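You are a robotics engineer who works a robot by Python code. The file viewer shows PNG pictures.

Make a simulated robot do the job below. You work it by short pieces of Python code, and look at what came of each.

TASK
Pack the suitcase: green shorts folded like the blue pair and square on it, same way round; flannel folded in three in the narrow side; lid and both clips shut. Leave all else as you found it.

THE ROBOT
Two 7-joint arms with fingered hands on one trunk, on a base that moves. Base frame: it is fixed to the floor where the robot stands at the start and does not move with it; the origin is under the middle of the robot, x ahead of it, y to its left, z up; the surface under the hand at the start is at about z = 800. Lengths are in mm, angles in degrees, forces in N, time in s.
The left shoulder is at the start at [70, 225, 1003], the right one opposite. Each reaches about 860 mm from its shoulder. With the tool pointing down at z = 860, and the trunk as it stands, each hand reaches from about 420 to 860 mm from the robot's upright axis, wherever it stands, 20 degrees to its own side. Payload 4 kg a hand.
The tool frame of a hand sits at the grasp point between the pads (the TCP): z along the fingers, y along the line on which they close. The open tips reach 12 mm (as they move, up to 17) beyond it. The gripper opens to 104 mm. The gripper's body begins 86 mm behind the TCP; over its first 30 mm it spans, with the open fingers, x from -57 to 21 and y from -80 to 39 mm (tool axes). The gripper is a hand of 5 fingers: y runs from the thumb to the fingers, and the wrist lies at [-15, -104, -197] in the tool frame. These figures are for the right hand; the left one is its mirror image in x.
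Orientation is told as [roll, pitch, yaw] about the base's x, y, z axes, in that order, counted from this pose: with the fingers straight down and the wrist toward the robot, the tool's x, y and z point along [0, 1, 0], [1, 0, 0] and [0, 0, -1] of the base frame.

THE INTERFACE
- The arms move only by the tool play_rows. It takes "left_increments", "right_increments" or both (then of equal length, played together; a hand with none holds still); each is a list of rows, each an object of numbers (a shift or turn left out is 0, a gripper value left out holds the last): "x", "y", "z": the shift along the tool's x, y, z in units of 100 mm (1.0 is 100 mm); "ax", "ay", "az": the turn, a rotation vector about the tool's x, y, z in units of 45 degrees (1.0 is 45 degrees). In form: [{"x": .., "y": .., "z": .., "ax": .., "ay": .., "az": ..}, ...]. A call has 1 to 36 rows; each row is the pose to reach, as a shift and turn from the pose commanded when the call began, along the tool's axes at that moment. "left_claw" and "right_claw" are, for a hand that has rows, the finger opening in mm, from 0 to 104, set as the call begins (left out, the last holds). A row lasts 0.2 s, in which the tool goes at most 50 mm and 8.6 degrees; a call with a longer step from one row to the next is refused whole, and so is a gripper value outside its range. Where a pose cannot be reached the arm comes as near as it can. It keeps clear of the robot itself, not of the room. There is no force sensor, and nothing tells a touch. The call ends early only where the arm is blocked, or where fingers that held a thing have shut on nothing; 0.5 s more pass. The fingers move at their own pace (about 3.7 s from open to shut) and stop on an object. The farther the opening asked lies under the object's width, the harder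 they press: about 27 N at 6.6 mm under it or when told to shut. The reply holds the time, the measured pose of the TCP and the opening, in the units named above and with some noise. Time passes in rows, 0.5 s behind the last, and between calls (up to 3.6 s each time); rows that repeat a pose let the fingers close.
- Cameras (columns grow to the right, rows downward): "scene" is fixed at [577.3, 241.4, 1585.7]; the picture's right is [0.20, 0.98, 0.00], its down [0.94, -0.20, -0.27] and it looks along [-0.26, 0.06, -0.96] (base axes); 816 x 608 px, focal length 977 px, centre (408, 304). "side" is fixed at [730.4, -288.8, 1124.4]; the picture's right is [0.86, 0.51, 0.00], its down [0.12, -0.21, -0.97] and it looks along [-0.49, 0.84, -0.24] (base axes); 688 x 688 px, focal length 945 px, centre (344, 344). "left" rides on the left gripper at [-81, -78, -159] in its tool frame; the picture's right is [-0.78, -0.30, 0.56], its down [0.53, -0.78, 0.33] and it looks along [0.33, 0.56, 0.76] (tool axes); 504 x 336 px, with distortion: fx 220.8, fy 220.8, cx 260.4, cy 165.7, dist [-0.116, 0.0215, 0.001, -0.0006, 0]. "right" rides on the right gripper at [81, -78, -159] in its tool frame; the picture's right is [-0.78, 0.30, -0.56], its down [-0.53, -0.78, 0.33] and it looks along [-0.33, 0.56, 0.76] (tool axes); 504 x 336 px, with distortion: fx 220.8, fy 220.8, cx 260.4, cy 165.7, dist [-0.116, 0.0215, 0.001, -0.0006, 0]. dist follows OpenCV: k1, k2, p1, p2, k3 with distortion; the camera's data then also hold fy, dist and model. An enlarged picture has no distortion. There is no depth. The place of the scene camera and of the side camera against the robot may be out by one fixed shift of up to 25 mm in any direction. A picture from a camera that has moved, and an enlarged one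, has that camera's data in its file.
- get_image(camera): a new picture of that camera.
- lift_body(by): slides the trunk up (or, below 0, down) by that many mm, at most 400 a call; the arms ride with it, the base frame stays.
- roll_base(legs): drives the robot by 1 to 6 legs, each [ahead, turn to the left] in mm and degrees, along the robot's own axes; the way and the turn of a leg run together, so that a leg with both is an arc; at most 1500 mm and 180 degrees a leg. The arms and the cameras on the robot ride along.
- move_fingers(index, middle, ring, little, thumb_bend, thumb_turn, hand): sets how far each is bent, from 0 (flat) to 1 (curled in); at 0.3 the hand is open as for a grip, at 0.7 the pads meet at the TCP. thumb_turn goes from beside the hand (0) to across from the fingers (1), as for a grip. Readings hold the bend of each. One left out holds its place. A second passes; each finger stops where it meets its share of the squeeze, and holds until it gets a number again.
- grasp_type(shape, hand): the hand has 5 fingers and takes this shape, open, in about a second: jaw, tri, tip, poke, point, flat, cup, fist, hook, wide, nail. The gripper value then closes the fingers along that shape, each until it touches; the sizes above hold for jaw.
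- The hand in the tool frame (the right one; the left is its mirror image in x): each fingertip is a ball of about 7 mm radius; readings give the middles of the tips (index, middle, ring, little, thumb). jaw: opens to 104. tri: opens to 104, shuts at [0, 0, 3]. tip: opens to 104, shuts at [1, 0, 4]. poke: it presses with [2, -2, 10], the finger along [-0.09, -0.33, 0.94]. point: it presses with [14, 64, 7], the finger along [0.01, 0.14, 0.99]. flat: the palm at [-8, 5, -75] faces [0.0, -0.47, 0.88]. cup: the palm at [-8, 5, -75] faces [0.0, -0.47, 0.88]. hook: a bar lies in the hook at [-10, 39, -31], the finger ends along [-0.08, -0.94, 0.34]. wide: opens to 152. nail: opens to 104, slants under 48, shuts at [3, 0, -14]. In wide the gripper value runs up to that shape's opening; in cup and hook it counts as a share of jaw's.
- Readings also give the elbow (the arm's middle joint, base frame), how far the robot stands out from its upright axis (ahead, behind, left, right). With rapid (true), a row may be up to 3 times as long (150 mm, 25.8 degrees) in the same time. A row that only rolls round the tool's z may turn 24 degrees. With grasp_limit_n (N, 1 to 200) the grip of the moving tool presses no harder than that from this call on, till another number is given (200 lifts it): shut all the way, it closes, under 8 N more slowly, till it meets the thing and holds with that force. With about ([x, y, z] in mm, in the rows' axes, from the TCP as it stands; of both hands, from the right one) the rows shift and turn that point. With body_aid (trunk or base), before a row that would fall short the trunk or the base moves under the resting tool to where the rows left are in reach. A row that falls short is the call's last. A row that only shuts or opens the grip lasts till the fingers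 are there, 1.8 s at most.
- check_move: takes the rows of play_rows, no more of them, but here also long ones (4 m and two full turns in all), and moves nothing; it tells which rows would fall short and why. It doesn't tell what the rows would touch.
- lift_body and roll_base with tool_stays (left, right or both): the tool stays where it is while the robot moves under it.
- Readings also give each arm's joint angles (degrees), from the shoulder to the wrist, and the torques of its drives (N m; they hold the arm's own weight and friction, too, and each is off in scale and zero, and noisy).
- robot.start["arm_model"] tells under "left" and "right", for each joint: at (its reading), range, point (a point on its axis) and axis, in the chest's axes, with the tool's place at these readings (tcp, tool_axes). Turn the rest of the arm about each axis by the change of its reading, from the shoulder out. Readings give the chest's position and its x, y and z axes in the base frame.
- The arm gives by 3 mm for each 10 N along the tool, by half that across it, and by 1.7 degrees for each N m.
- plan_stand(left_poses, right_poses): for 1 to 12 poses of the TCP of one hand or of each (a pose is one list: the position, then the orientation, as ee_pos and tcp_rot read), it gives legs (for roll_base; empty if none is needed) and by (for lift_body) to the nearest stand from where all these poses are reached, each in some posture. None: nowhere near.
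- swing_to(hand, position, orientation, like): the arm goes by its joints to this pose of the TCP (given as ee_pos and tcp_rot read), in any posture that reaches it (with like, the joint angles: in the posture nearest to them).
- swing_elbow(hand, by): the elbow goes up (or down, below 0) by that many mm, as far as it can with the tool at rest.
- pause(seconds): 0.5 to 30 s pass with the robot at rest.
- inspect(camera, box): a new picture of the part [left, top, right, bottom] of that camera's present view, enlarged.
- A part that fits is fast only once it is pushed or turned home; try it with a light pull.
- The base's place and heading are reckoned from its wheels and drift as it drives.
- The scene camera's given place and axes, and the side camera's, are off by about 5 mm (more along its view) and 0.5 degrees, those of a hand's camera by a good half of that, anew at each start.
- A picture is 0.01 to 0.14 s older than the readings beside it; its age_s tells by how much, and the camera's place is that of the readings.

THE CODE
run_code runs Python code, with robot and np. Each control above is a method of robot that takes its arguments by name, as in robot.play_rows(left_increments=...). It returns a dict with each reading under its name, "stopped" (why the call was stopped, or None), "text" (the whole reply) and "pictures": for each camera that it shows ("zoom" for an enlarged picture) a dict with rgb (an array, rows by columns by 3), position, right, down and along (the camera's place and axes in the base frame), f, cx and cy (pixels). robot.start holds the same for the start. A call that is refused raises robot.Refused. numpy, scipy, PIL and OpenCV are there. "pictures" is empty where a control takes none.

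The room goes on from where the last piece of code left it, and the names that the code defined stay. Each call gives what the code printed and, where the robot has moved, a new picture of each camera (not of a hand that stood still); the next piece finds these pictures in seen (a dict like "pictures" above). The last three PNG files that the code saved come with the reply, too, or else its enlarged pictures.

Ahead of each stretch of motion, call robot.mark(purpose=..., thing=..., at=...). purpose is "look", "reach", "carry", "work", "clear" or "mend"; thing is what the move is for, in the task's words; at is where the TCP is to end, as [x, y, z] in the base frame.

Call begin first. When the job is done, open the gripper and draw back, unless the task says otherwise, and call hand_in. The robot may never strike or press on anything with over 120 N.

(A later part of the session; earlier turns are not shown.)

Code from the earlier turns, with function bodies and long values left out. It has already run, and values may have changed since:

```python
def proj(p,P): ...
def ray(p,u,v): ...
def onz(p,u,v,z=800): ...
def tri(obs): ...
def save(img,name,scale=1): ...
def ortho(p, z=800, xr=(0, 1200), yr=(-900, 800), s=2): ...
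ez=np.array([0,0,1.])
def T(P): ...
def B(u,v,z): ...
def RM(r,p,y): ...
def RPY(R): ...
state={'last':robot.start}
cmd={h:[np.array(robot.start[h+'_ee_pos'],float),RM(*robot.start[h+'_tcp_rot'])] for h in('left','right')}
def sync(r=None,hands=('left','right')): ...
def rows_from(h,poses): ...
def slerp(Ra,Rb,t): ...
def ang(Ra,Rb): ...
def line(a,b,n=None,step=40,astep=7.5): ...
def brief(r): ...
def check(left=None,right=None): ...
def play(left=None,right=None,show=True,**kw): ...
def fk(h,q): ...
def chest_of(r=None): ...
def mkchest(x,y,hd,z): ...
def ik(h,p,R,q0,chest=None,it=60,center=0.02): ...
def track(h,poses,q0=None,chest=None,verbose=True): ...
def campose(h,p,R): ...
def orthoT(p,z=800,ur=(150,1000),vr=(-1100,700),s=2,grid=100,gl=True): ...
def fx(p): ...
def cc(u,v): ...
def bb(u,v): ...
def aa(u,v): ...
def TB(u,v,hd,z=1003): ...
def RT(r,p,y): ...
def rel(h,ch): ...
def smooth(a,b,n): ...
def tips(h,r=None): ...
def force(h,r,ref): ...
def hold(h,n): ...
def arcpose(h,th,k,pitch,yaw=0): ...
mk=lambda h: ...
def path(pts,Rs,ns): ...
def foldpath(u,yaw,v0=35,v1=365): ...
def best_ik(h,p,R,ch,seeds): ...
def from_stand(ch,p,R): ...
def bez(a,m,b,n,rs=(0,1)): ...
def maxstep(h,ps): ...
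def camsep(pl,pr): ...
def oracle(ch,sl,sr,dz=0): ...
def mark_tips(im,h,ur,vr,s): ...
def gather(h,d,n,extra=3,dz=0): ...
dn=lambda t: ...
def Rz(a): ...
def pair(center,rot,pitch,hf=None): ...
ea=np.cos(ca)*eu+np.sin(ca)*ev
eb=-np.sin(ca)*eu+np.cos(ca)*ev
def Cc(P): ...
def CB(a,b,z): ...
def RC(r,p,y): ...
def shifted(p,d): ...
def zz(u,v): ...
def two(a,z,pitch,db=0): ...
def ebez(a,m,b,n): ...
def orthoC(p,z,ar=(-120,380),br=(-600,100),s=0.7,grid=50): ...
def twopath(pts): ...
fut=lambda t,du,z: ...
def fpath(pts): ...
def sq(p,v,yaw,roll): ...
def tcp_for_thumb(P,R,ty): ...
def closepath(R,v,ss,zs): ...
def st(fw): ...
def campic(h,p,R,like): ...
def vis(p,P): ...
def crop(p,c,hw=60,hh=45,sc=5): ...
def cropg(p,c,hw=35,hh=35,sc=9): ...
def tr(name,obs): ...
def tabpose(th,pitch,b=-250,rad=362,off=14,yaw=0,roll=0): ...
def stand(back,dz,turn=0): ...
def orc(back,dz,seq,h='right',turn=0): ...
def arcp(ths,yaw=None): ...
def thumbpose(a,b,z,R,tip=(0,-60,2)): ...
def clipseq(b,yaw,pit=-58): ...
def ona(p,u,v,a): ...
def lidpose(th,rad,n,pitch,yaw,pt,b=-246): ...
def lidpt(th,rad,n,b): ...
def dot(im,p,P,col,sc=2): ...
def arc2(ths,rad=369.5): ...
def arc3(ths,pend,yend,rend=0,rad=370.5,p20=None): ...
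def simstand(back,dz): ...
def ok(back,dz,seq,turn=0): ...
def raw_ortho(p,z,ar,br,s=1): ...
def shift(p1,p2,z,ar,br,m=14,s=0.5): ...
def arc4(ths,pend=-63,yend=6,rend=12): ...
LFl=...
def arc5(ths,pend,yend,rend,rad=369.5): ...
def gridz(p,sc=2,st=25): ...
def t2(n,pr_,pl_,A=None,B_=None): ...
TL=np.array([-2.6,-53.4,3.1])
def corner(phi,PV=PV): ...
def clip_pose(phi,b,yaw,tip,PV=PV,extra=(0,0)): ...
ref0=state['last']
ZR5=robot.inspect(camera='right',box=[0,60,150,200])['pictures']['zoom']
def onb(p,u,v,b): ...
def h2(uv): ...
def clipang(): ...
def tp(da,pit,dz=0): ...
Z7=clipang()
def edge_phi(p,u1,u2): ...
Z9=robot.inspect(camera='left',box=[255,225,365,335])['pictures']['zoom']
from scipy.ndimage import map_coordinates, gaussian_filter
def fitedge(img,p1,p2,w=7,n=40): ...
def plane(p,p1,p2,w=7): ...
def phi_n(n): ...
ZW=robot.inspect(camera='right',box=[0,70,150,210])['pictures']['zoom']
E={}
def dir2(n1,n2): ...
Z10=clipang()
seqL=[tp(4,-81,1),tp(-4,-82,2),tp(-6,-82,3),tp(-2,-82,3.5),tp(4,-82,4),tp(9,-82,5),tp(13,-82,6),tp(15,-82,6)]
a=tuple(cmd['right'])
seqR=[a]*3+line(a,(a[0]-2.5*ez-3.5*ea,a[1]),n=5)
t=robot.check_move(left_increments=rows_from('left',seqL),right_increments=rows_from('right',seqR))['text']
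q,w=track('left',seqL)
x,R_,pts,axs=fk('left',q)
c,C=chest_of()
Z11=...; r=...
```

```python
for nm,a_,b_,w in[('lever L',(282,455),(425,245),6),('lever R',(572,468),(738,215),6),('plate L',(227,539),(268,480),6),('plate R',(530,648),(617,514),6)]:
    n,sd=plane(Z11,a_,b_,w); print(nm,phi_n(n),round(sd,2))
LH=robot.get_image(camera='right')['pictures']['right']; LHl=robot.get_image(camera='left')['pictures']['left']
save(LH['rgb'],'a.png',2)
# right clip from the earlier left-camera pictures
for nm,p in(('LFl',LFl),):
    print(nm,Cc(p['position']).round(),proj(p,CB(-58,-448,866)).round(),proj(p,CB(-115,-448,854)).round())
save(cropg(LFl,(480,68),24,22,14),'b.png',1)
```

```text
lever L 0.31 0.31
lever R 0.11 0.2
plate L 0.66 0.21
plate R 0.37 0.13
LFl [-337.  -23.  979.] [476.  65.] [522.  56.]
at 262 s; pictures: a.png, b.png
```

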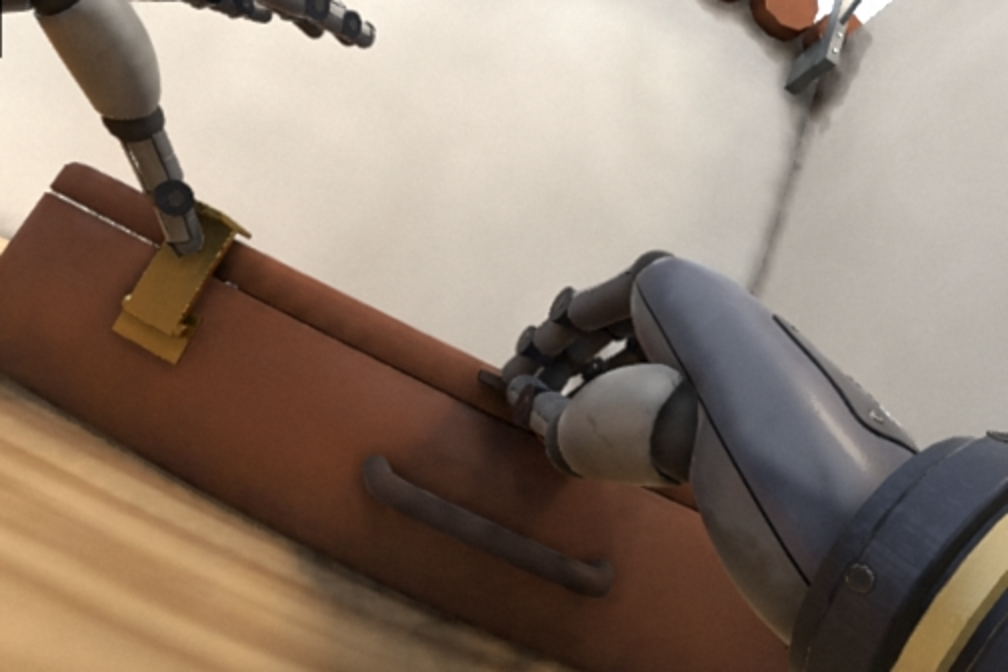

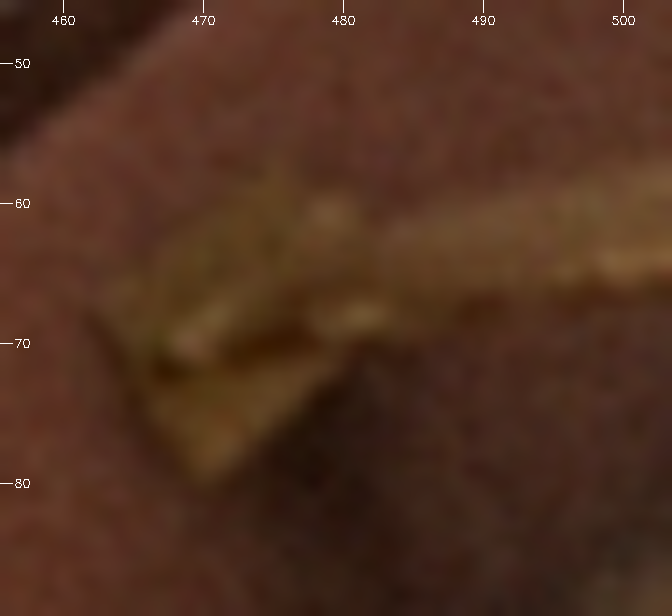

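```python
TR=np.array([2.6,-53.4,3.1]); PVR=np.array([-58.,865.5])
for A in[(-15,-240,-15,-35),(-15,-250,-25,-40),(-15,-260,-30,-45),(-15,-280,-30,-45),(-15,-280,-20,-50)]:
    pose=(CB(A[0],A[1],930),RC(0,A[2],A[3])); cpx=campose('left',*pose)
    seq=[(cmd['left'][0]-40*ea,cmd['left'][1]),(CB(-60,-170,1010),RC(0,-45,-30)),(pose[0]+40*ez,pose[1]),pose,(pose[0]-15*ez,pose[1])]
    q,w=track('left',path([cmd['left'][0]]+[s[0] for s in seq],[cmd['left'][1]]+[s[1] for s in seq],[3]*5),verbose=False)
    print(A,robot.check_move(left_increments=rows_from('left',seq))['text'][:22],q.round(),'clip px',proj(cpx,CB(-58,-448,866)).round(),proj(cpx,CB(-60,-448,925)).round(),proj(cpx,CB(-115,-448,850)).round(),Cc(cpx['position']).round())
def rseq(yaw,roll=0):
    Rr_=RC(roll,-60,yaw)
    s=[(cmd['right'][0]+18*ez-8*ea,cmd['right'][1]),(CB(-130,-330,920),RC(6,-62,(8+yaw)/2)),thumbpose(-175,-430,860,Rr_,TR),thumbpose(-138,-448,819,Rr_,TR),thumbpose(-104,-448,818.5,Rr_,TR)]
    s+=[clip_pose(p,-448,yaw,TR,PVR) for p in(93,70,46,20,5)]+[thumbpose(-66,-448,912,RC(0,-80,yaw),TR),thumbpose(-40,-448,916,RC(0,-82,yaw),TR)]
    return s
for yaw in(-20,-10,0,10,18):
    s=rseq(yaw); full=path([cmd['right'][0]]+[x[0] for x in s],[cmd['right'][1]]+[x[1] for x in s],[3]*len(s))
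    q,w=track('right',full[:15],verbose=False); x,R_,pts,axs=fk('right',q); c,C=chest_of(); low=[T(C@pts[i]+c).round().tolist() for i in(3,5,6)]
    q2,w2=track('right',full,verbose=False)
    print(yaw,robot.check_move(right_increments=rows_from('right',full))['text'][:90].split('\n')[0],q.round(),q2.round(),np.round(w2,1),low)
```

```text
(-15, -240, -15, -35) every row is in reach
 [ 75.  -4. -80.  57.  37. -49.  45.] clip px [423.  84.] [414.  38.] [486.  95.] [-157. -240. 1063.]
(-15, -250, -25, -40) every row is in reach
 [ 71.  -0. -80.  63.  26. -40.  50.] clip px [415. 102.] [399.  58.] [476. 108.] [-173. -223. 1041.]
(-15, -260, -30, -45) every row is in reach
 [ 69.   1. -80.  63.  23. -31.  49.] clip px [404. 115.] [385.  73.] [463. 117.] [-176. -213. 1029.]
(-15, -280, -30, -45) every row is in reach
 [ 70.  -3. -81.  58.  23. -30.  49.] clip px [399. 126.] [380.  83.] [460. 130.] [-176. -233. 1029.]
(-15, -280, -20, -50) every row is in reach
 [ 75.  -7. -82.  48.  54. -33.  23.] clip px [378. 112.] [361.  72.] [434. 114.] [-159. -234. 1053.]
-20 right hand would fall short: row 7, 8, 9, 10, 11, 12, 13, 14, 15, 16, 17, 18, 19, 20, 21,  [   7.   10.   13.   92. -163.    3. -171.] [  17.    9.   10.   82. -163.  -19. -171.] [17.2 20.5  1. ] [[-70.0, -665.0, 841.0], [205.0, -804.0, 876.0], [255.0, -828.0, 883.0]]
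-10 right hand would fall short: row 35, 36 (row 35: joint 5, 7 at its end (1 is at the should [   5.   25.    2.   89. -163.   -2. -171.] [  16.   21.    1.   80. -163.  -22. -171.] [1.7 4.8 1. ] [[-99.0, -741.0, 865.0], [196.0, -837.0, 874.0], [249.0, -852.0, 881.0]]
0 every row is in reach [   8.   40.  -12.   84. -153.  -11. -166.] [  20.   36.  -15.   75. -149.  -30. -170.] [0.  0.  1.5] [[-110.0, -810.0, 911.0], [193.0, -872.0, 874.0], [247.0, -878.0, 881.0]]
10 every row is in reach [  18.   54.  -34.   78. -143.  -25. -160.] [  30.   48.  -37.   68. -139.  -43. -163.] [0.  0.  6.1] [[-97.0, -864.0, 972.0], [195.0, -906.0, 874.0], [249.0, -903.0, 881.0]]
18 every row is in reach [  33.   59.  -57.   71. -140.  -37. -153.] [  44.   53.  -62.   60. -131.  -55. -156.] [0.  0.  6.1] [[-73.0, -887.0, 1014.0], [201.0, -934.0, 874.0], [255.0, -922.0, 881.0]]
at 262 s; pictures: scene, side
```

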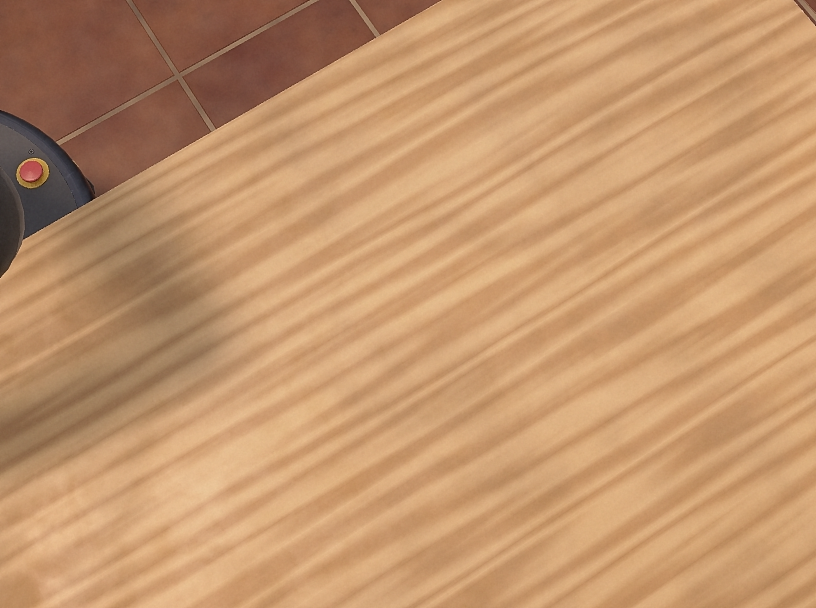

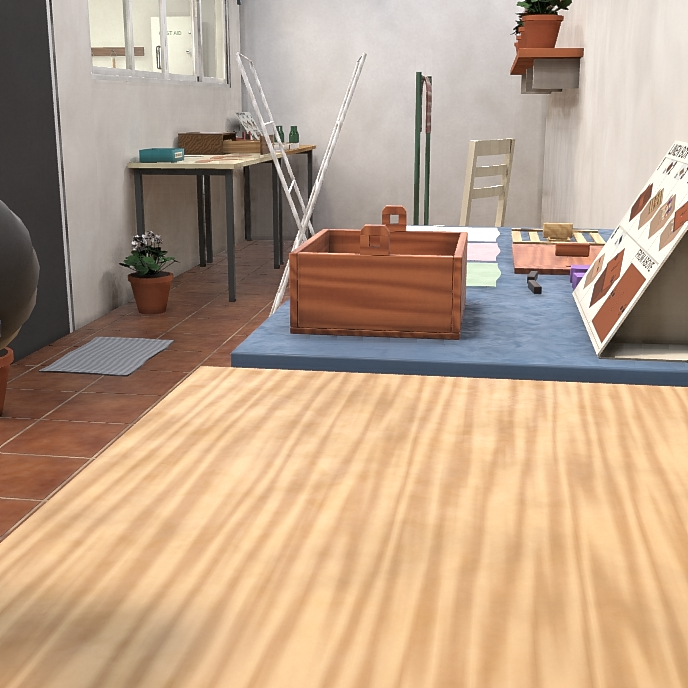

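```python
Rr_=RC(0,-60,10); RLp=RC(0,-25,-42)
aL=tuple(cmd['left']); l1=(aL[0]-42*ea-8*ez+5*eb,aL[1]); l3=(CB(-30,-255,985),RLp)
seqL=line(aL,l1,n=3)+ebez(l1,CB(-125,-110,1050),l3,13)
aR=tuple(cmd['right']); r1=(aR[0]+20*ez-6*ea,aR[1]); r3=thumbpose(-185,-440,850,Rr_,TR)
seqR=[aR]+line(aR,r1,n=2)+ebez(r1,CB(-175,-290,925),r3,10)+[r3]*3
def pts_of(h,p,R):
    s=1 if h=='right' else -1
    L_=np.array([[0,0,0],[6,60,0],[-43,57,-19],[0,-55,2],[0,40,-60],[-45,40,-60],[0,-55,-60],[-15,-20,-100],[-15,-65,-130],[81,-78,-159],[-15,-104,-197]],float)*[s,1,1]
    return p+L_@R.T
from scipy.spatial.distance import cdist
print([int(cdist(pts_of('left',*a),pts_of('right',*b)).min()) for a,b in zip(seqL,seqR)],maxstep('left',seqL),maxstep('right',seqR))
print([Cc(p+R@TL).round().tolist() for p,R in seqL[::2]])
t=robot.check_move(left_increments=rows_from('left',seqL),right_increments=rows_from('right',seqR))['text']; print(t[:100])
```

```text
[143, 141, 141, 145, 153, 166, 183, 204, 216, 225, 232, 233, 229, 215, 205, 200] (np.float64(24.8), np.float64(6.3)) (np.float64(29.1), np.float64(1.6))
[[-62.0, -66.0, 913.0], [-90.0, -63.0, 907.0], [-101.0, -70.0, 924.0], [-113.0, -86.0, 946.0], [-117.0, -112.0, 964.0], [-110.0, -146.0, 972.0], [-92.0, -184.0, 970.0], [-73.0, -216.0, 963.0]]
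every row is in reach
left fingertips at the last pose, as now bent (base frame): [[765.0, -510.0, 1
at 262 s; pictures: scene, side
```

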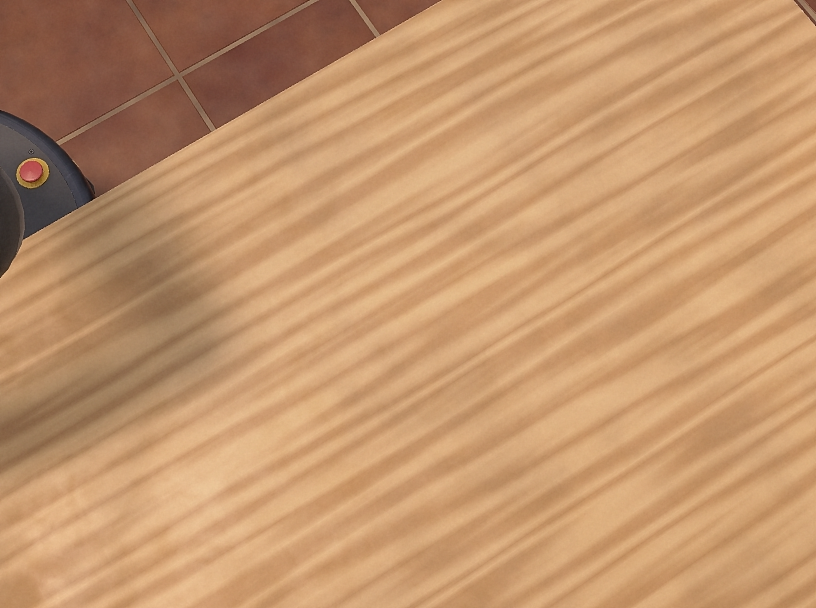

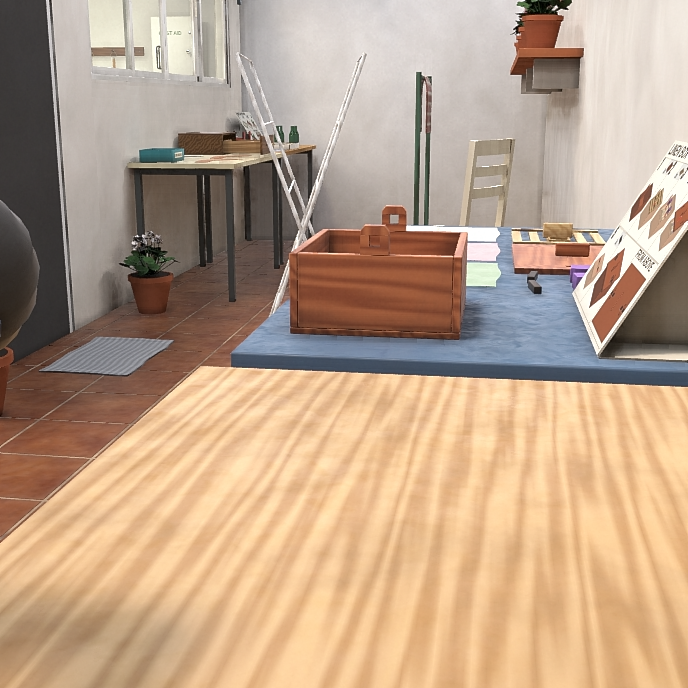

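```python
r1=(aR[0]+19*ez-10*ea,aR[1]); seqR=[aR]+line(aR,r1,n=2)+ebez(r1,CB(-175,-290,925),r3,10)+[r3]*3
robot.mark(purpose='reach',thing='right clip',at=thumbpose(-104,-448,818.5,Rr_,TR)[0].round().tolist())
r=play(left=seqL,right=seqR,left_claw=0,right_claw=97)
r=robot.move_fingers(index=0.1,middle=0.1,ring=0.1,little=0.1,thumb_bend=0.33,hand='right'); state['last']=r
print(r['right_fingertips'],r['right_bend'],r['left_fingertips'],r['left_grip_width'])
LI=robot.get_image(camera='right')['pictures']['right']; LIl=robot.get_image(camera='left')['pictures']['left']
print(proj(LI,CB(-85,-448,860)),proj(LIl,CB(-85,-448,860)),proj(LI,CB(-60,-66,900)))
save(LI['rgb'],'a.png',2); save(LIl['rgb'],'b.png',2)
```

```text
t 266.4 stopped None base [12.7, -378.3, 7.0] chest [16.1, -379.8, 1158.8]
  left [705.0, -468.8, 983.4] T [ 487.8 -692.   983.4] [-0.4, -24.8, -26.9] w 32.8 q [96.7, 0.4, -108.0, 70.0, 42.7, -33.1, 72.6] elb [385.0, -123.0, 1191.0]
  right [625.0, -679.8, 898.3] T [ 336.9 -859.8  898.3] [-0.4, -60.1, 25.4] w 96.9 q [-10.0, 54.5, -4.7, 98.5, -154.7, -17.8, -153.0] elb [133.0, -861.0, 966.0]
  err left [ 0.5  0.3 -1.6] 0.4
  err right [-0.2  0.2  0.5] 0.3
[[8.4, 68.9, -2.4], [-11.3, 91.5, -7.1], [-31.2, 87.3, -13.6], [-48.3, 64.0, -24.3], [1.3, -56.3, 3.5]] [0.23, 0.11, 0.1, 0.19, 0.33, 0.98] [[-6.9, 2.8, 4.1], [10.6, 3.1, 3.4], [26.5, 4.1, -0.5], [42.9, 17.5, -11.7], [-0.3, -8.3, 4.4]] 0.0
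[235.7 225.6] [432.2 141.3] [-4.8 28.1]
at 268 s; pictures: scene, right, left, side, a.png, b.png
```

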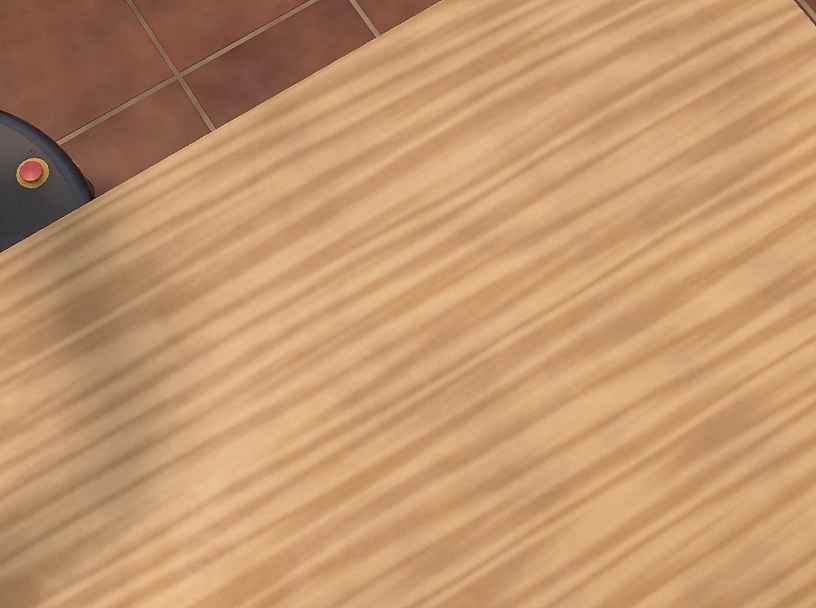

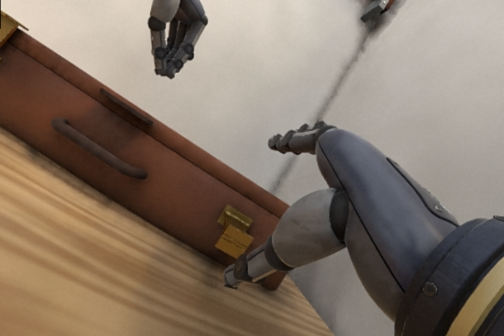

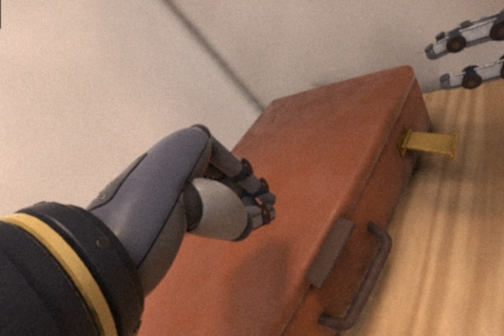

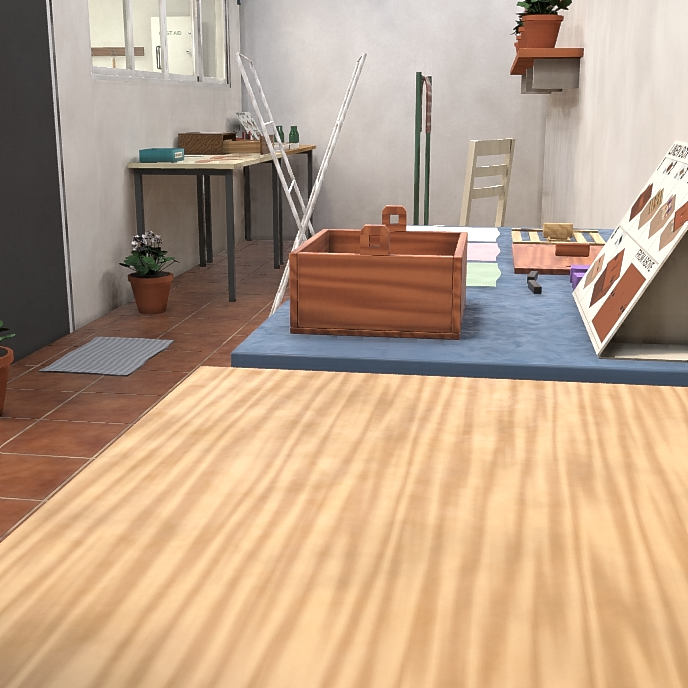

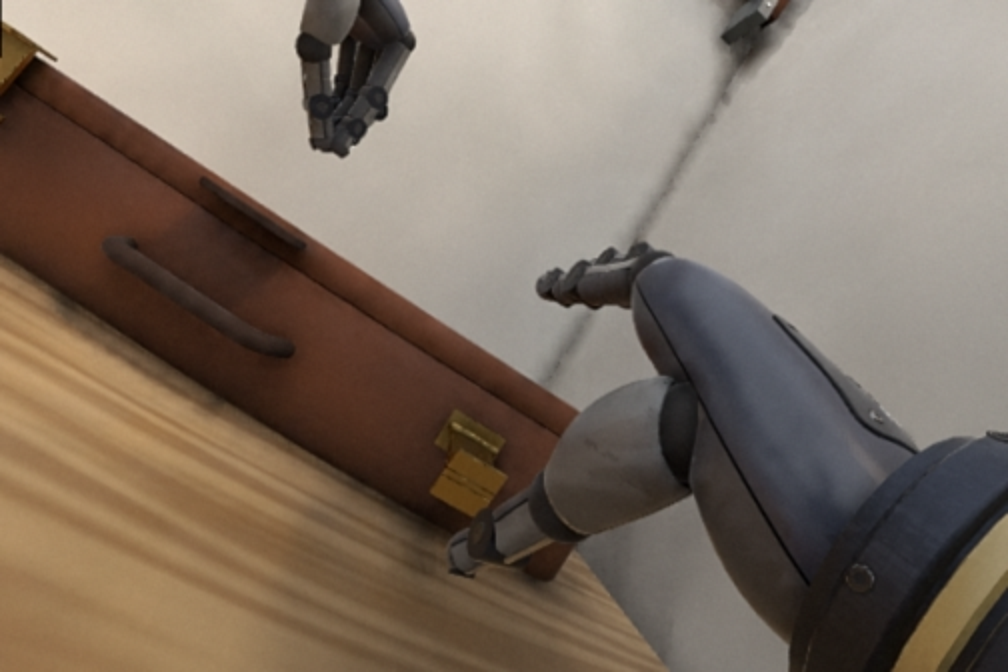

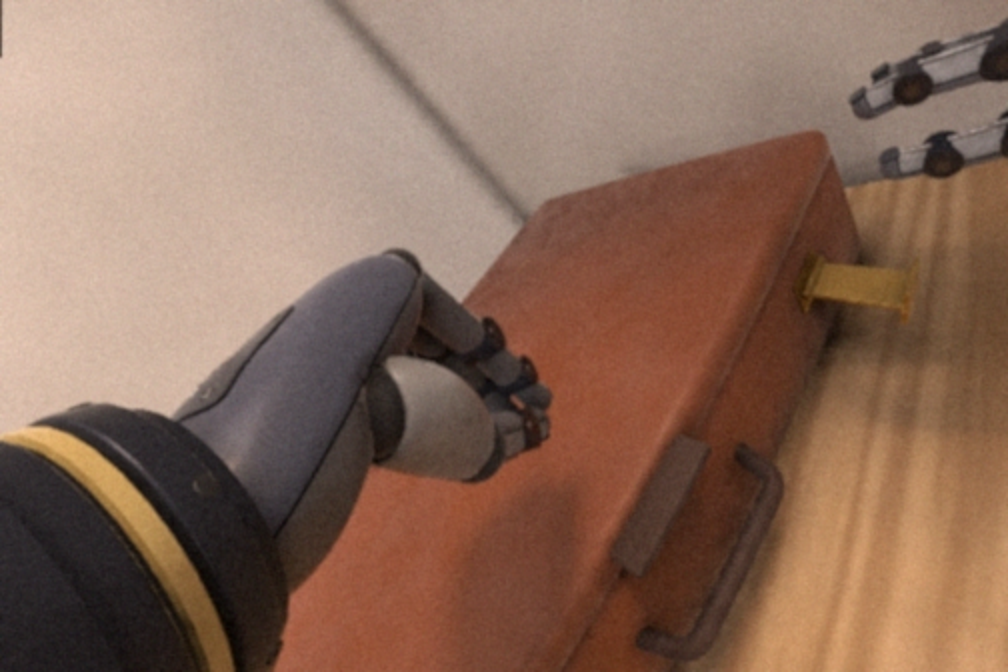

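```python
ZA=robot.inspect(camera='right',box=[190,195,300,295])['pictures']['zoom']
ZB=robot.inspect(camera='left',box=[390,105,475,180])['pictures']['zoom']
rr=robot.get_image(camera='right'); print({k:v for k,v in rr.items() if k in('right_fingertips','time_s')})
im=gridz(ZA); dot(im,ZA,B(*tips('right')[4]),(255,0,0))
save(im,'a.png',1); save(gridz(ZB),'b.png',1)
```

```text
{}
at 268 s; pictures: a.png, b.png
```

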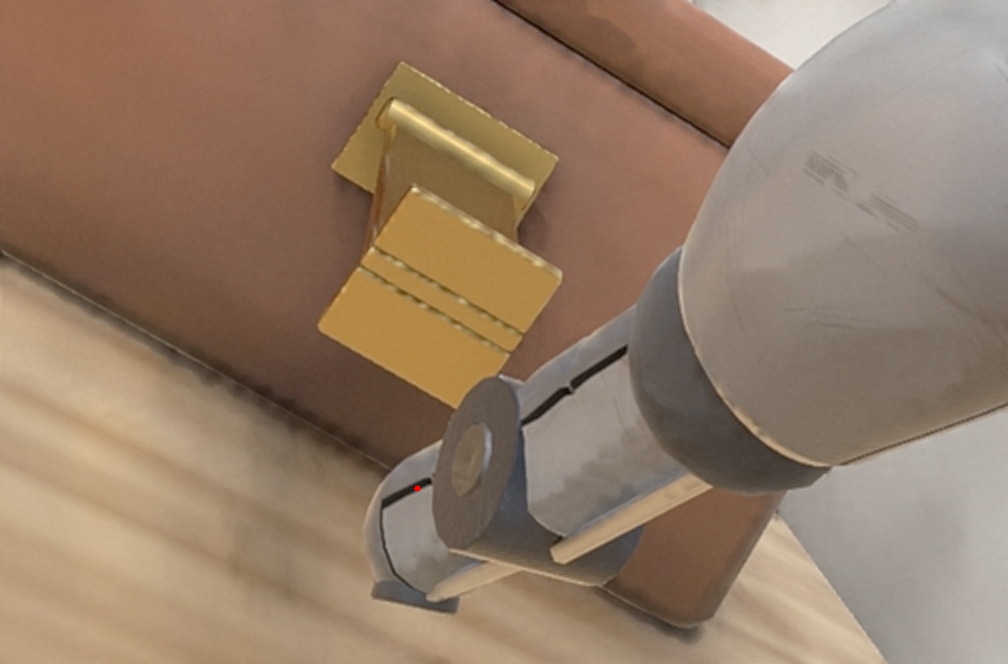

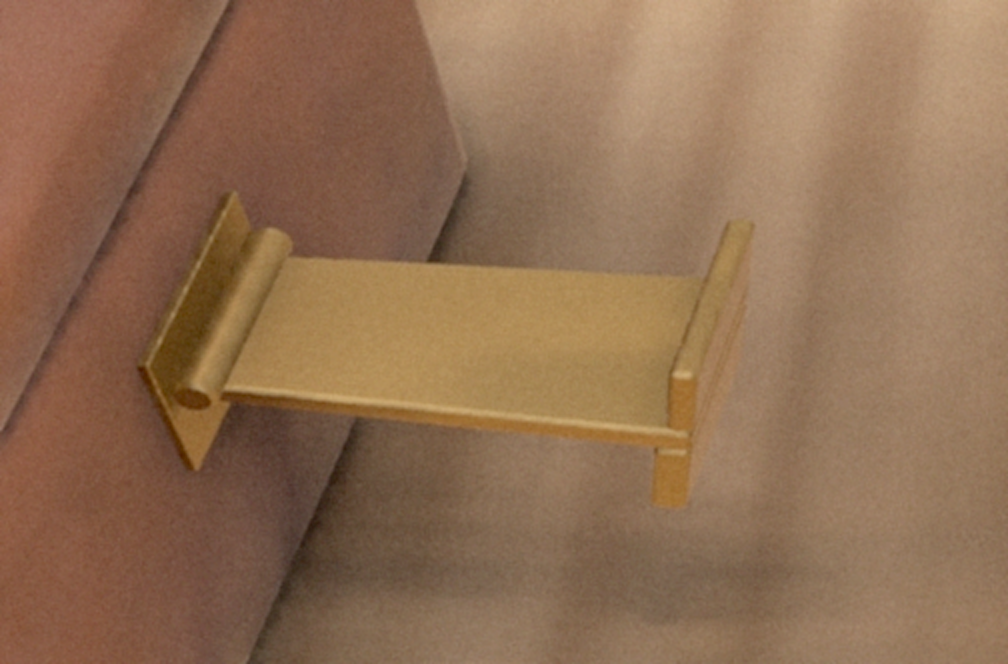

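```python
for nm,a_,b_ in[('plate TL',(402,62),(141,367)),('plate TR',(559,157),(234,192)),('plate BL',(333,168),(197,470)),('pin L',(388,110),(193,397)),('hook L',(416,187),(694,374)),('hook R',(563,274),(753,223)),('tab L',(318,328),(686,506))]:
    t2(nm,a_,b_,ZA,ZB)
print(Cc(B(*tips('right')[4])).round(1))
```

```text
plate TL [ -47.7 -431.3  871.7] [0. 0.]
plate TR [ -48.9 -471.8  871.8] [0.5 0.5]
plate BL [ -48.4 -431.4  845.4] [0.3 0.3]
pin L [ -51.8 -433.7  862. ] [0.2 0.2]
hook L [-112.  -436.3  863. ] [0. 0.]
hook R [-112.4 -466.1  862.7] [0.7 0.7]
tab L [-107.1 -436.5  833.6] [0.6 0.6]
[-185.9 -441.5  847.5]
at 268 s; pictures: none, as the robot has not moved
```

```python
TR=np.array([1.3,-56.3,3.5]); PVR=np.array([-53.,864.]); bR_=-450
ref0=state['last']
lp=(CB(-12,-280,924),RLp)
seqL=bez(cmd['left'],CB(-12,-280,975),(CB(-12,-280,938),RLp),5)+line((CB(-12,-280,938),RLp),lp,n=3)
u0=thumbpose(-138,bR_-2,818,Rr_,TR)
seqR=bez(cmd['right'],thumbpose(-165,-449,822,Rr_,TR)[0],u0,4)+[thumbpose(-122,bR_-1,817.5,Rr_,TR),thumbpose(-108,bR_,817.5,Rr_,TR),thumbpose(-101,bR_,818,Rr_,TR)]
def cp2(phi):
    pit=np.interp(phi,[0,30,60,102],[-80,-72,-64,-60]); sl=np.radians(90+pit+3)
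    p=corner(phi,PVR)+11*np.array([np.cos(sl),-np.sin(sl)])-8*np.array([np.sin(sl),np.cos(sl)])
    return thumbpose(p[0],bR_,p[1],RC(0,pit,10),TR)
seqR+=[cp2(p) for p in(101,92,81,69,57,45,34,24,15,8,3,0)]
seqL+=[seqL[-1]]*(len(seqR)-len(seqL))
print([Cc(p+R@TR).round(1)[[0,2]].tolist() for p,R in seqR], maxstep('right',seqR),maxstep('left',seqL))
print(min(int(cdist(pts_of('left',*a),pts_of('right',*b)).min()) for a,b in zip(seqL,seqR)))
t=robot.check_move(left_increments=rows_from('left',seqL+[lp]),right_increments=rows_from('right',seqR+[thumbpose(-40,bR_,916,RC(0,-82,10),TR)]))['text']; print(t[:60])
if t.startswith('every'):
    robot.mark(purpose='work',thing='right clip',at=seqR[-1][0].round().tolist())
    r=play(left=seqL,right=seqR); print(r['right_fingertips'][4],Cc(B(*tips('right')[4])).round(1),r['left_fingertips'])
    LJl=robot.get_image(camera='left')['pictures']['left']; c_=proj(LJl,CB(-58,-451,890)); print(c_)
    ZC=robot.inspect(camera='left',box=[int(c_[0]-45),int(c_[1]-45),int(c_[0]+45),int(c_[1]+45)])['pictures']['zoom']
    ZD=robot.inspect(camera='right',box=[150,215,290,335])['pictures']['zoom']
    save(gridz(ZC),'a.png',1); save(gridz(ZD),'b.png',1)
```

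```text
[[-175.0, 836.0], [-163.5, 827.3], [-151.1, 821.3], [-138.0, 818.0], [-122.0, 817.5], [-108.0, 817.5], [-101.0, 818.0], [-99.7, 826.0], [-102.9, 834.5], [-104.9, 845.3], [-104.6, 857.5], [-101.8, 869.4], [-96.3, 880.7], [-89.3, 890.1], [-81.6, 897.4], [-73.7, 902.9], [-67.0, 906.3], [-62.1, 908.2], [-59.1, 909.2]] (np.float64(16.0), np.float64(3.2)) (np.float64(13.8), np.float64(0.0))
136
every row is in reach
left fingertips at the last pose, as n
t 272.5 stopped None base [12.7, -378.3, 7.0] chest [14.3, -379.9, 1159.8]
  left [728.0, -489.4, 927.8] T [ 501.8 -719.5  927.8] [-0.2, -25.2, -27.1] w 0.0 q [80.7, -5.0, -94.1, 55.9, 35.4, -32.5, 57.6] elb [383.0, -156.0, 1106.0]
  right [730.3, -663.8, 966.4] T [ 440.8 -883.   966.4] [0.0, -79.8, 24.9] w 131.4 q [20.4, 45.8, -22.6, 74.6, -152.2, -35.7, -155.9] elb [241.0, -811.0, 945.0]
  err left [-0.4 -0.7  3.8] 0.3
  err right [-2.6 -0.2  1.1] 0.2
[-1.8, -61.8, 0.0] [ -65.6 -453.4  905.6] [[-8.5, 0.2, 2.6], [11.3, 3.3, 3.9], [26.5, 4.1, -0.5], [42.5, 5.4, -11.6], [2.4, -1.9, -2.0]]
[397.7 101.3]
at 272 s; pictures: scene, right, left, side, a.png, b.png
```

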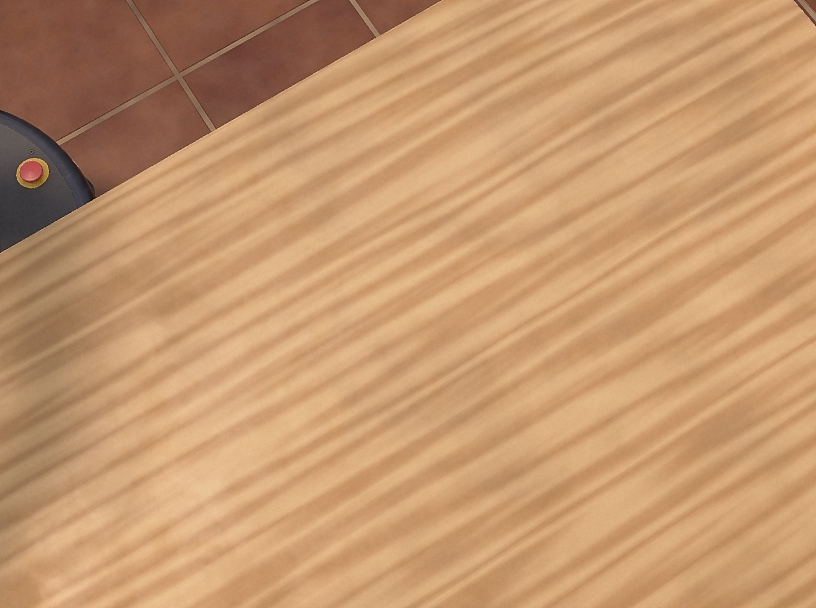

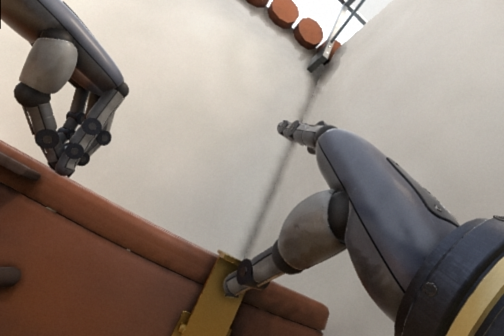

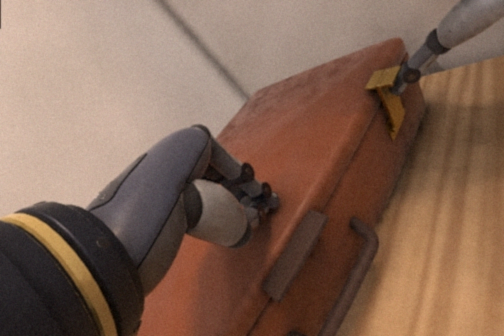

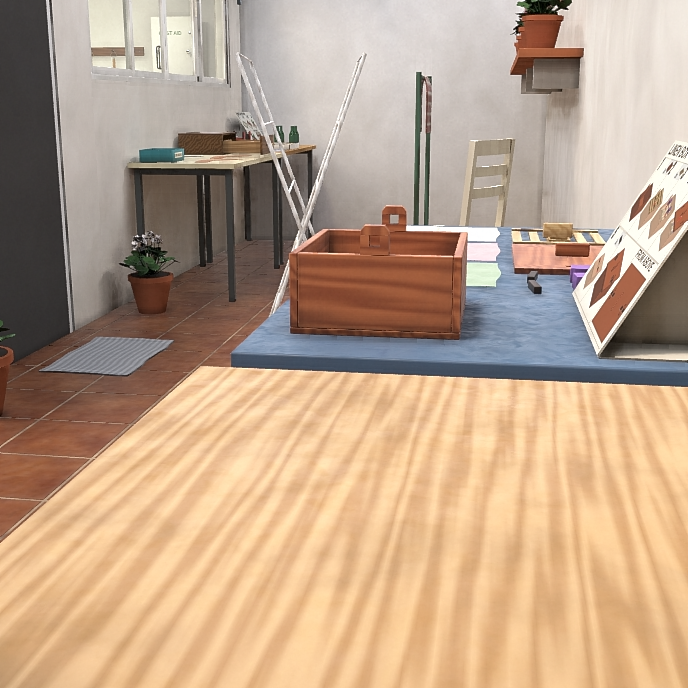

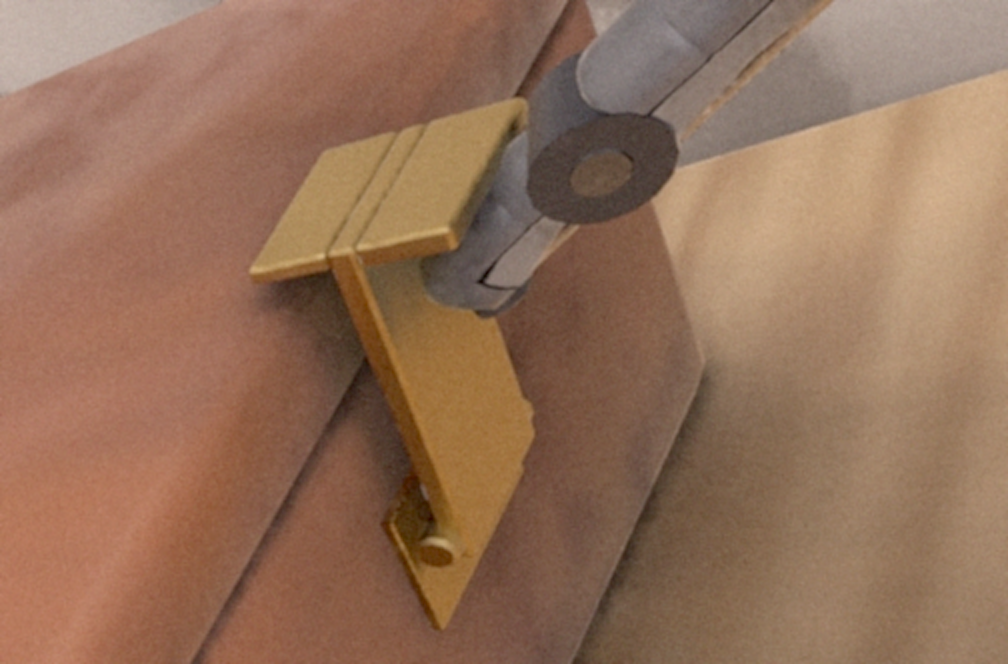

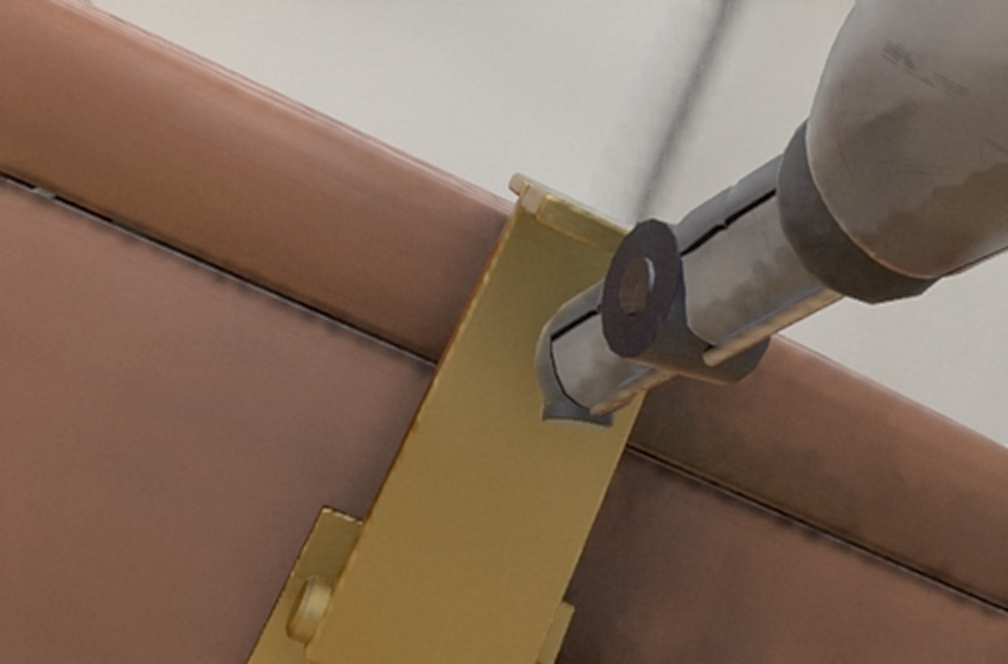

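```python
print('before',[phi_n(plane(ZC,a_,b_,6)[0]) for a_,b_ in[((338,280),(410,465)),((386,532),(432,618))]])
ref0=state['last']
def rp(a_,z_,pit): return thumbpose(a_,bR_+1,z_,RC(0,pit,10),TR)
seqR=[rp(-57,911,-81),rp(-54,912.5,-82),rp(-50,914,-83),rp(-46.5,915,-83),rp(-44,915.5,-83)]
a=tuple(cmd['left']); seqL=line(a,(a[0]-4*ez-1.5*ea,a[1]),n=3); seqL+=[seqL[-1]]*2
r=play(left=seqL,right=seqR); print(r['right_fingertips'][4],Cc(B(*tips('right')[4])).round(1),'F',force('right',r,ref0),'Fl',force('left',r,ref0),r['left_fingertips'])
ZE=robot.inspect(camera='left',box=[352,56,442,146])['pictures']['zoom']; save(gridz(ZE),'a.png',1)
```

```text
before [2.12, -0.53]
t 274.0 stopped None base [12.7, -378.3, 7.0] chest [12.9, -380.0, 1159.8]
  left [727.2, -487.4, 927.2] T [ 501.7 -717.4  927.2] [0.3, -25.6, -27.0] w 0.0 q [80.3, -4.8, -94.0, 56.3, 33.9, -32.8, 58.4] elb [383.0, -154.0, 1103.0]
  right [738.0, -662.2, 972.4] T [ 448.6 -884.3  972.4] [0.4, -81.9, 24.5] w 137.5 q [22.8, 44.2, -23.4, 71.5, -152.9, -38.0, -155.5] elb [252.0, -803.0, 944.0]
  err left [0.3 1.7 7.2] 0.7
  err right [-6.5 -2.2  0.6] 1.1
[-1.3, -67.4, -2.3] [ -58.7 -453.4  906. ] F [-12.5  -0.9  -1.1] Fl [ 5.  -0.6  2.2] [[-8.0, -0.3, 2.8], [11.2, 7.4, 5.0], [27.5, 3.3, -0.1], [42.5, 5.4, -11.6], [2.6, 1.4, -3.2]]
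at 274 s; pictures: scene, right, side, a.png
```

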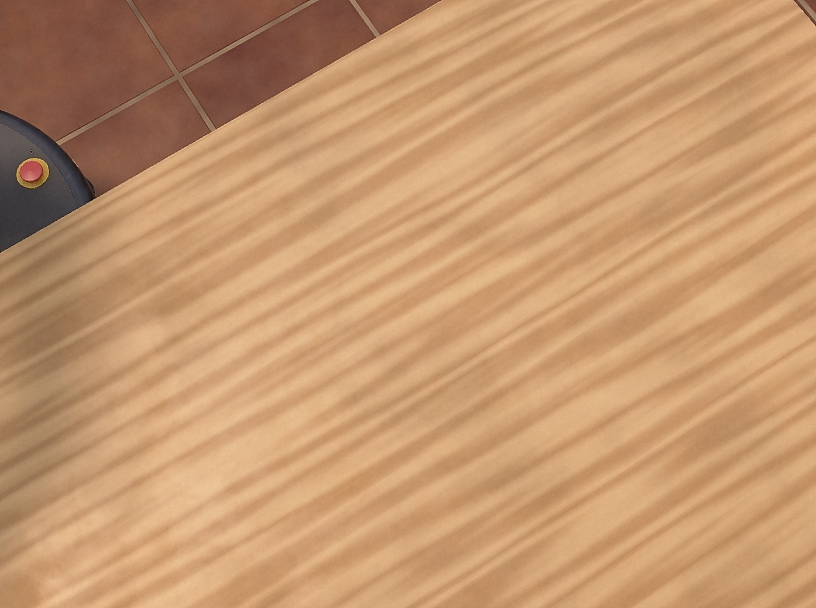

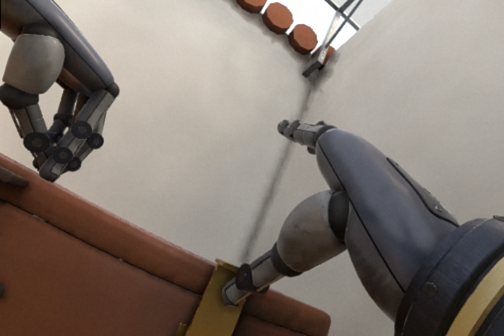

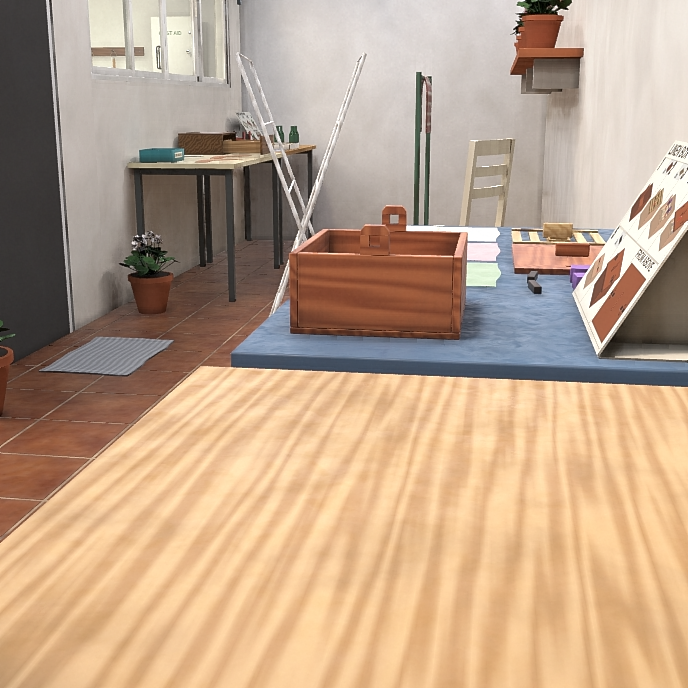

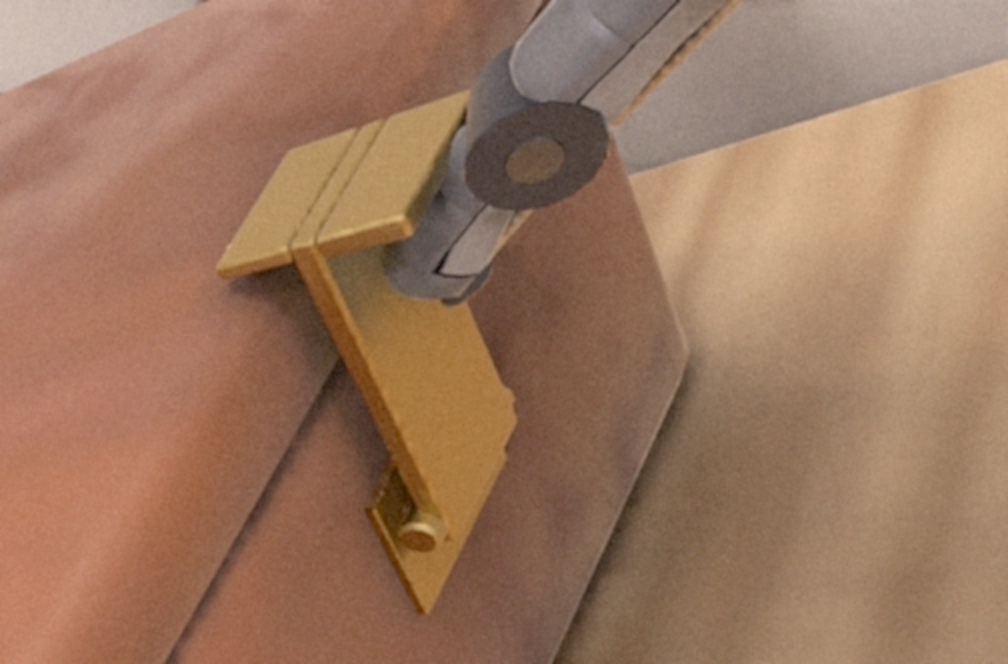

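```python
print('after',[(phi_n(plane(ZE,a_,b_,6)[0]),round(plane(ZE,a_,b_,6)[1],2)) for a_,b_ in[((302,275),(392,455)),((328,268),(420,460)),((369,518),(416,602)),((470,315),(500,380)),((620,145),(680,325))]])
print('before',[(phi_n(plane(ZC,a_,b_,6)[0]),round(plane(ZC,a_,b_,6)[1],2)) for a_,b_ in[((338,280),(410,465)),((365,278),(438,470)),((386,532),(432,618)),((498,325),(522,390)),((655,215),(698,345))]])
```

```text
after [(0.1, np.float64(0.55)), (1.66, np.float64(1.76)), (-0.33, np.float64(0.21)), (0.1, np.float64(0.16)), (0.72, np.float64(0.95))]
before [(2.12, np.float64(0.69)), (2.86, np.float64(0.23)), (-0.53, np.float64(0.22)), (2.74, np.float64(0.13)), (1.11, np.float64(0.51))]
at 274 s; pictures: none, as the robot has not moved
```

```python
aR=tuple(cmd['right']); r1=(aR[0]-46*ea-9*ez-5*eb,aR[1]); r3=(CB(-190,-430,1030),RC(0,-52,12))
seqR=line(aR,r1,n=3)+ebez(r1,CB(-170,-450,975),r3,9)
aL=tuple(cmd['left']); l1=(aL[0]+22*ez,aL[1]); l3=(CB(-150,-90,1040),RC(0,-32,-32))
seqL=[aL]+line(aL,l1,n=2)+ebez(l1,CB(-30,-255,1030),l3,9)
print(min(int(cdist(pts_of('left',*a),pts_of('right',*b)).min()) for a,b in zip(seqL,seqR)),maxstep('left',seqL),maxstep('right',seqR))
print([Cc(p+R@TR).round().tolist() for p,R in seqR[::2]])
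for h,pose in(('left',l3),('right',r3)):
    cpx=campose(h,*pose); print(h,proj(cpx,CB(-55,-66,890)).round(),proj(cpx,CB(-55,-451,890)).round())
t=robot.check_move(left_increments=rows_from('left',seqL),right_increments=rows_from('right',seqR))['text']; print(t[:100])
track('right',seqR); track('left',seqL)
```

```text
154 (np.float64(42.0), np.float64(1.8)) (np.float64(19.1), np.float64(4.6))
[[-59.0, -451.0, 912.0], [-90.0, -454.0, 906.0], [-120.0, -453.0, 912.0], [-162.0, -450.0, 927.0], [-198.0, -444.0, 951.0], [-217.0, -437.0, 976.0]]
left [290. 261.] [419.  99.]
right [ -2. 118.] [209. 261.]
every row is in reach
left fingertips at the last pose, as now bent (base frame): [[546.0, -348.0, 1
right q [ -32.9   73.8   25.4  117.5 -139.1    0.  -146.7] worst [0.  0.  7.5] elbow [ 120.7 -915.2 1080. ]
left q [ 74.5  29.2 -75.9 124.3  18.6 -75.1  69.7] worst [ 0.   0.  17.7] elbow [ 321.9   30.9 1086.1]
at 274 s; pictures: scene, side
```

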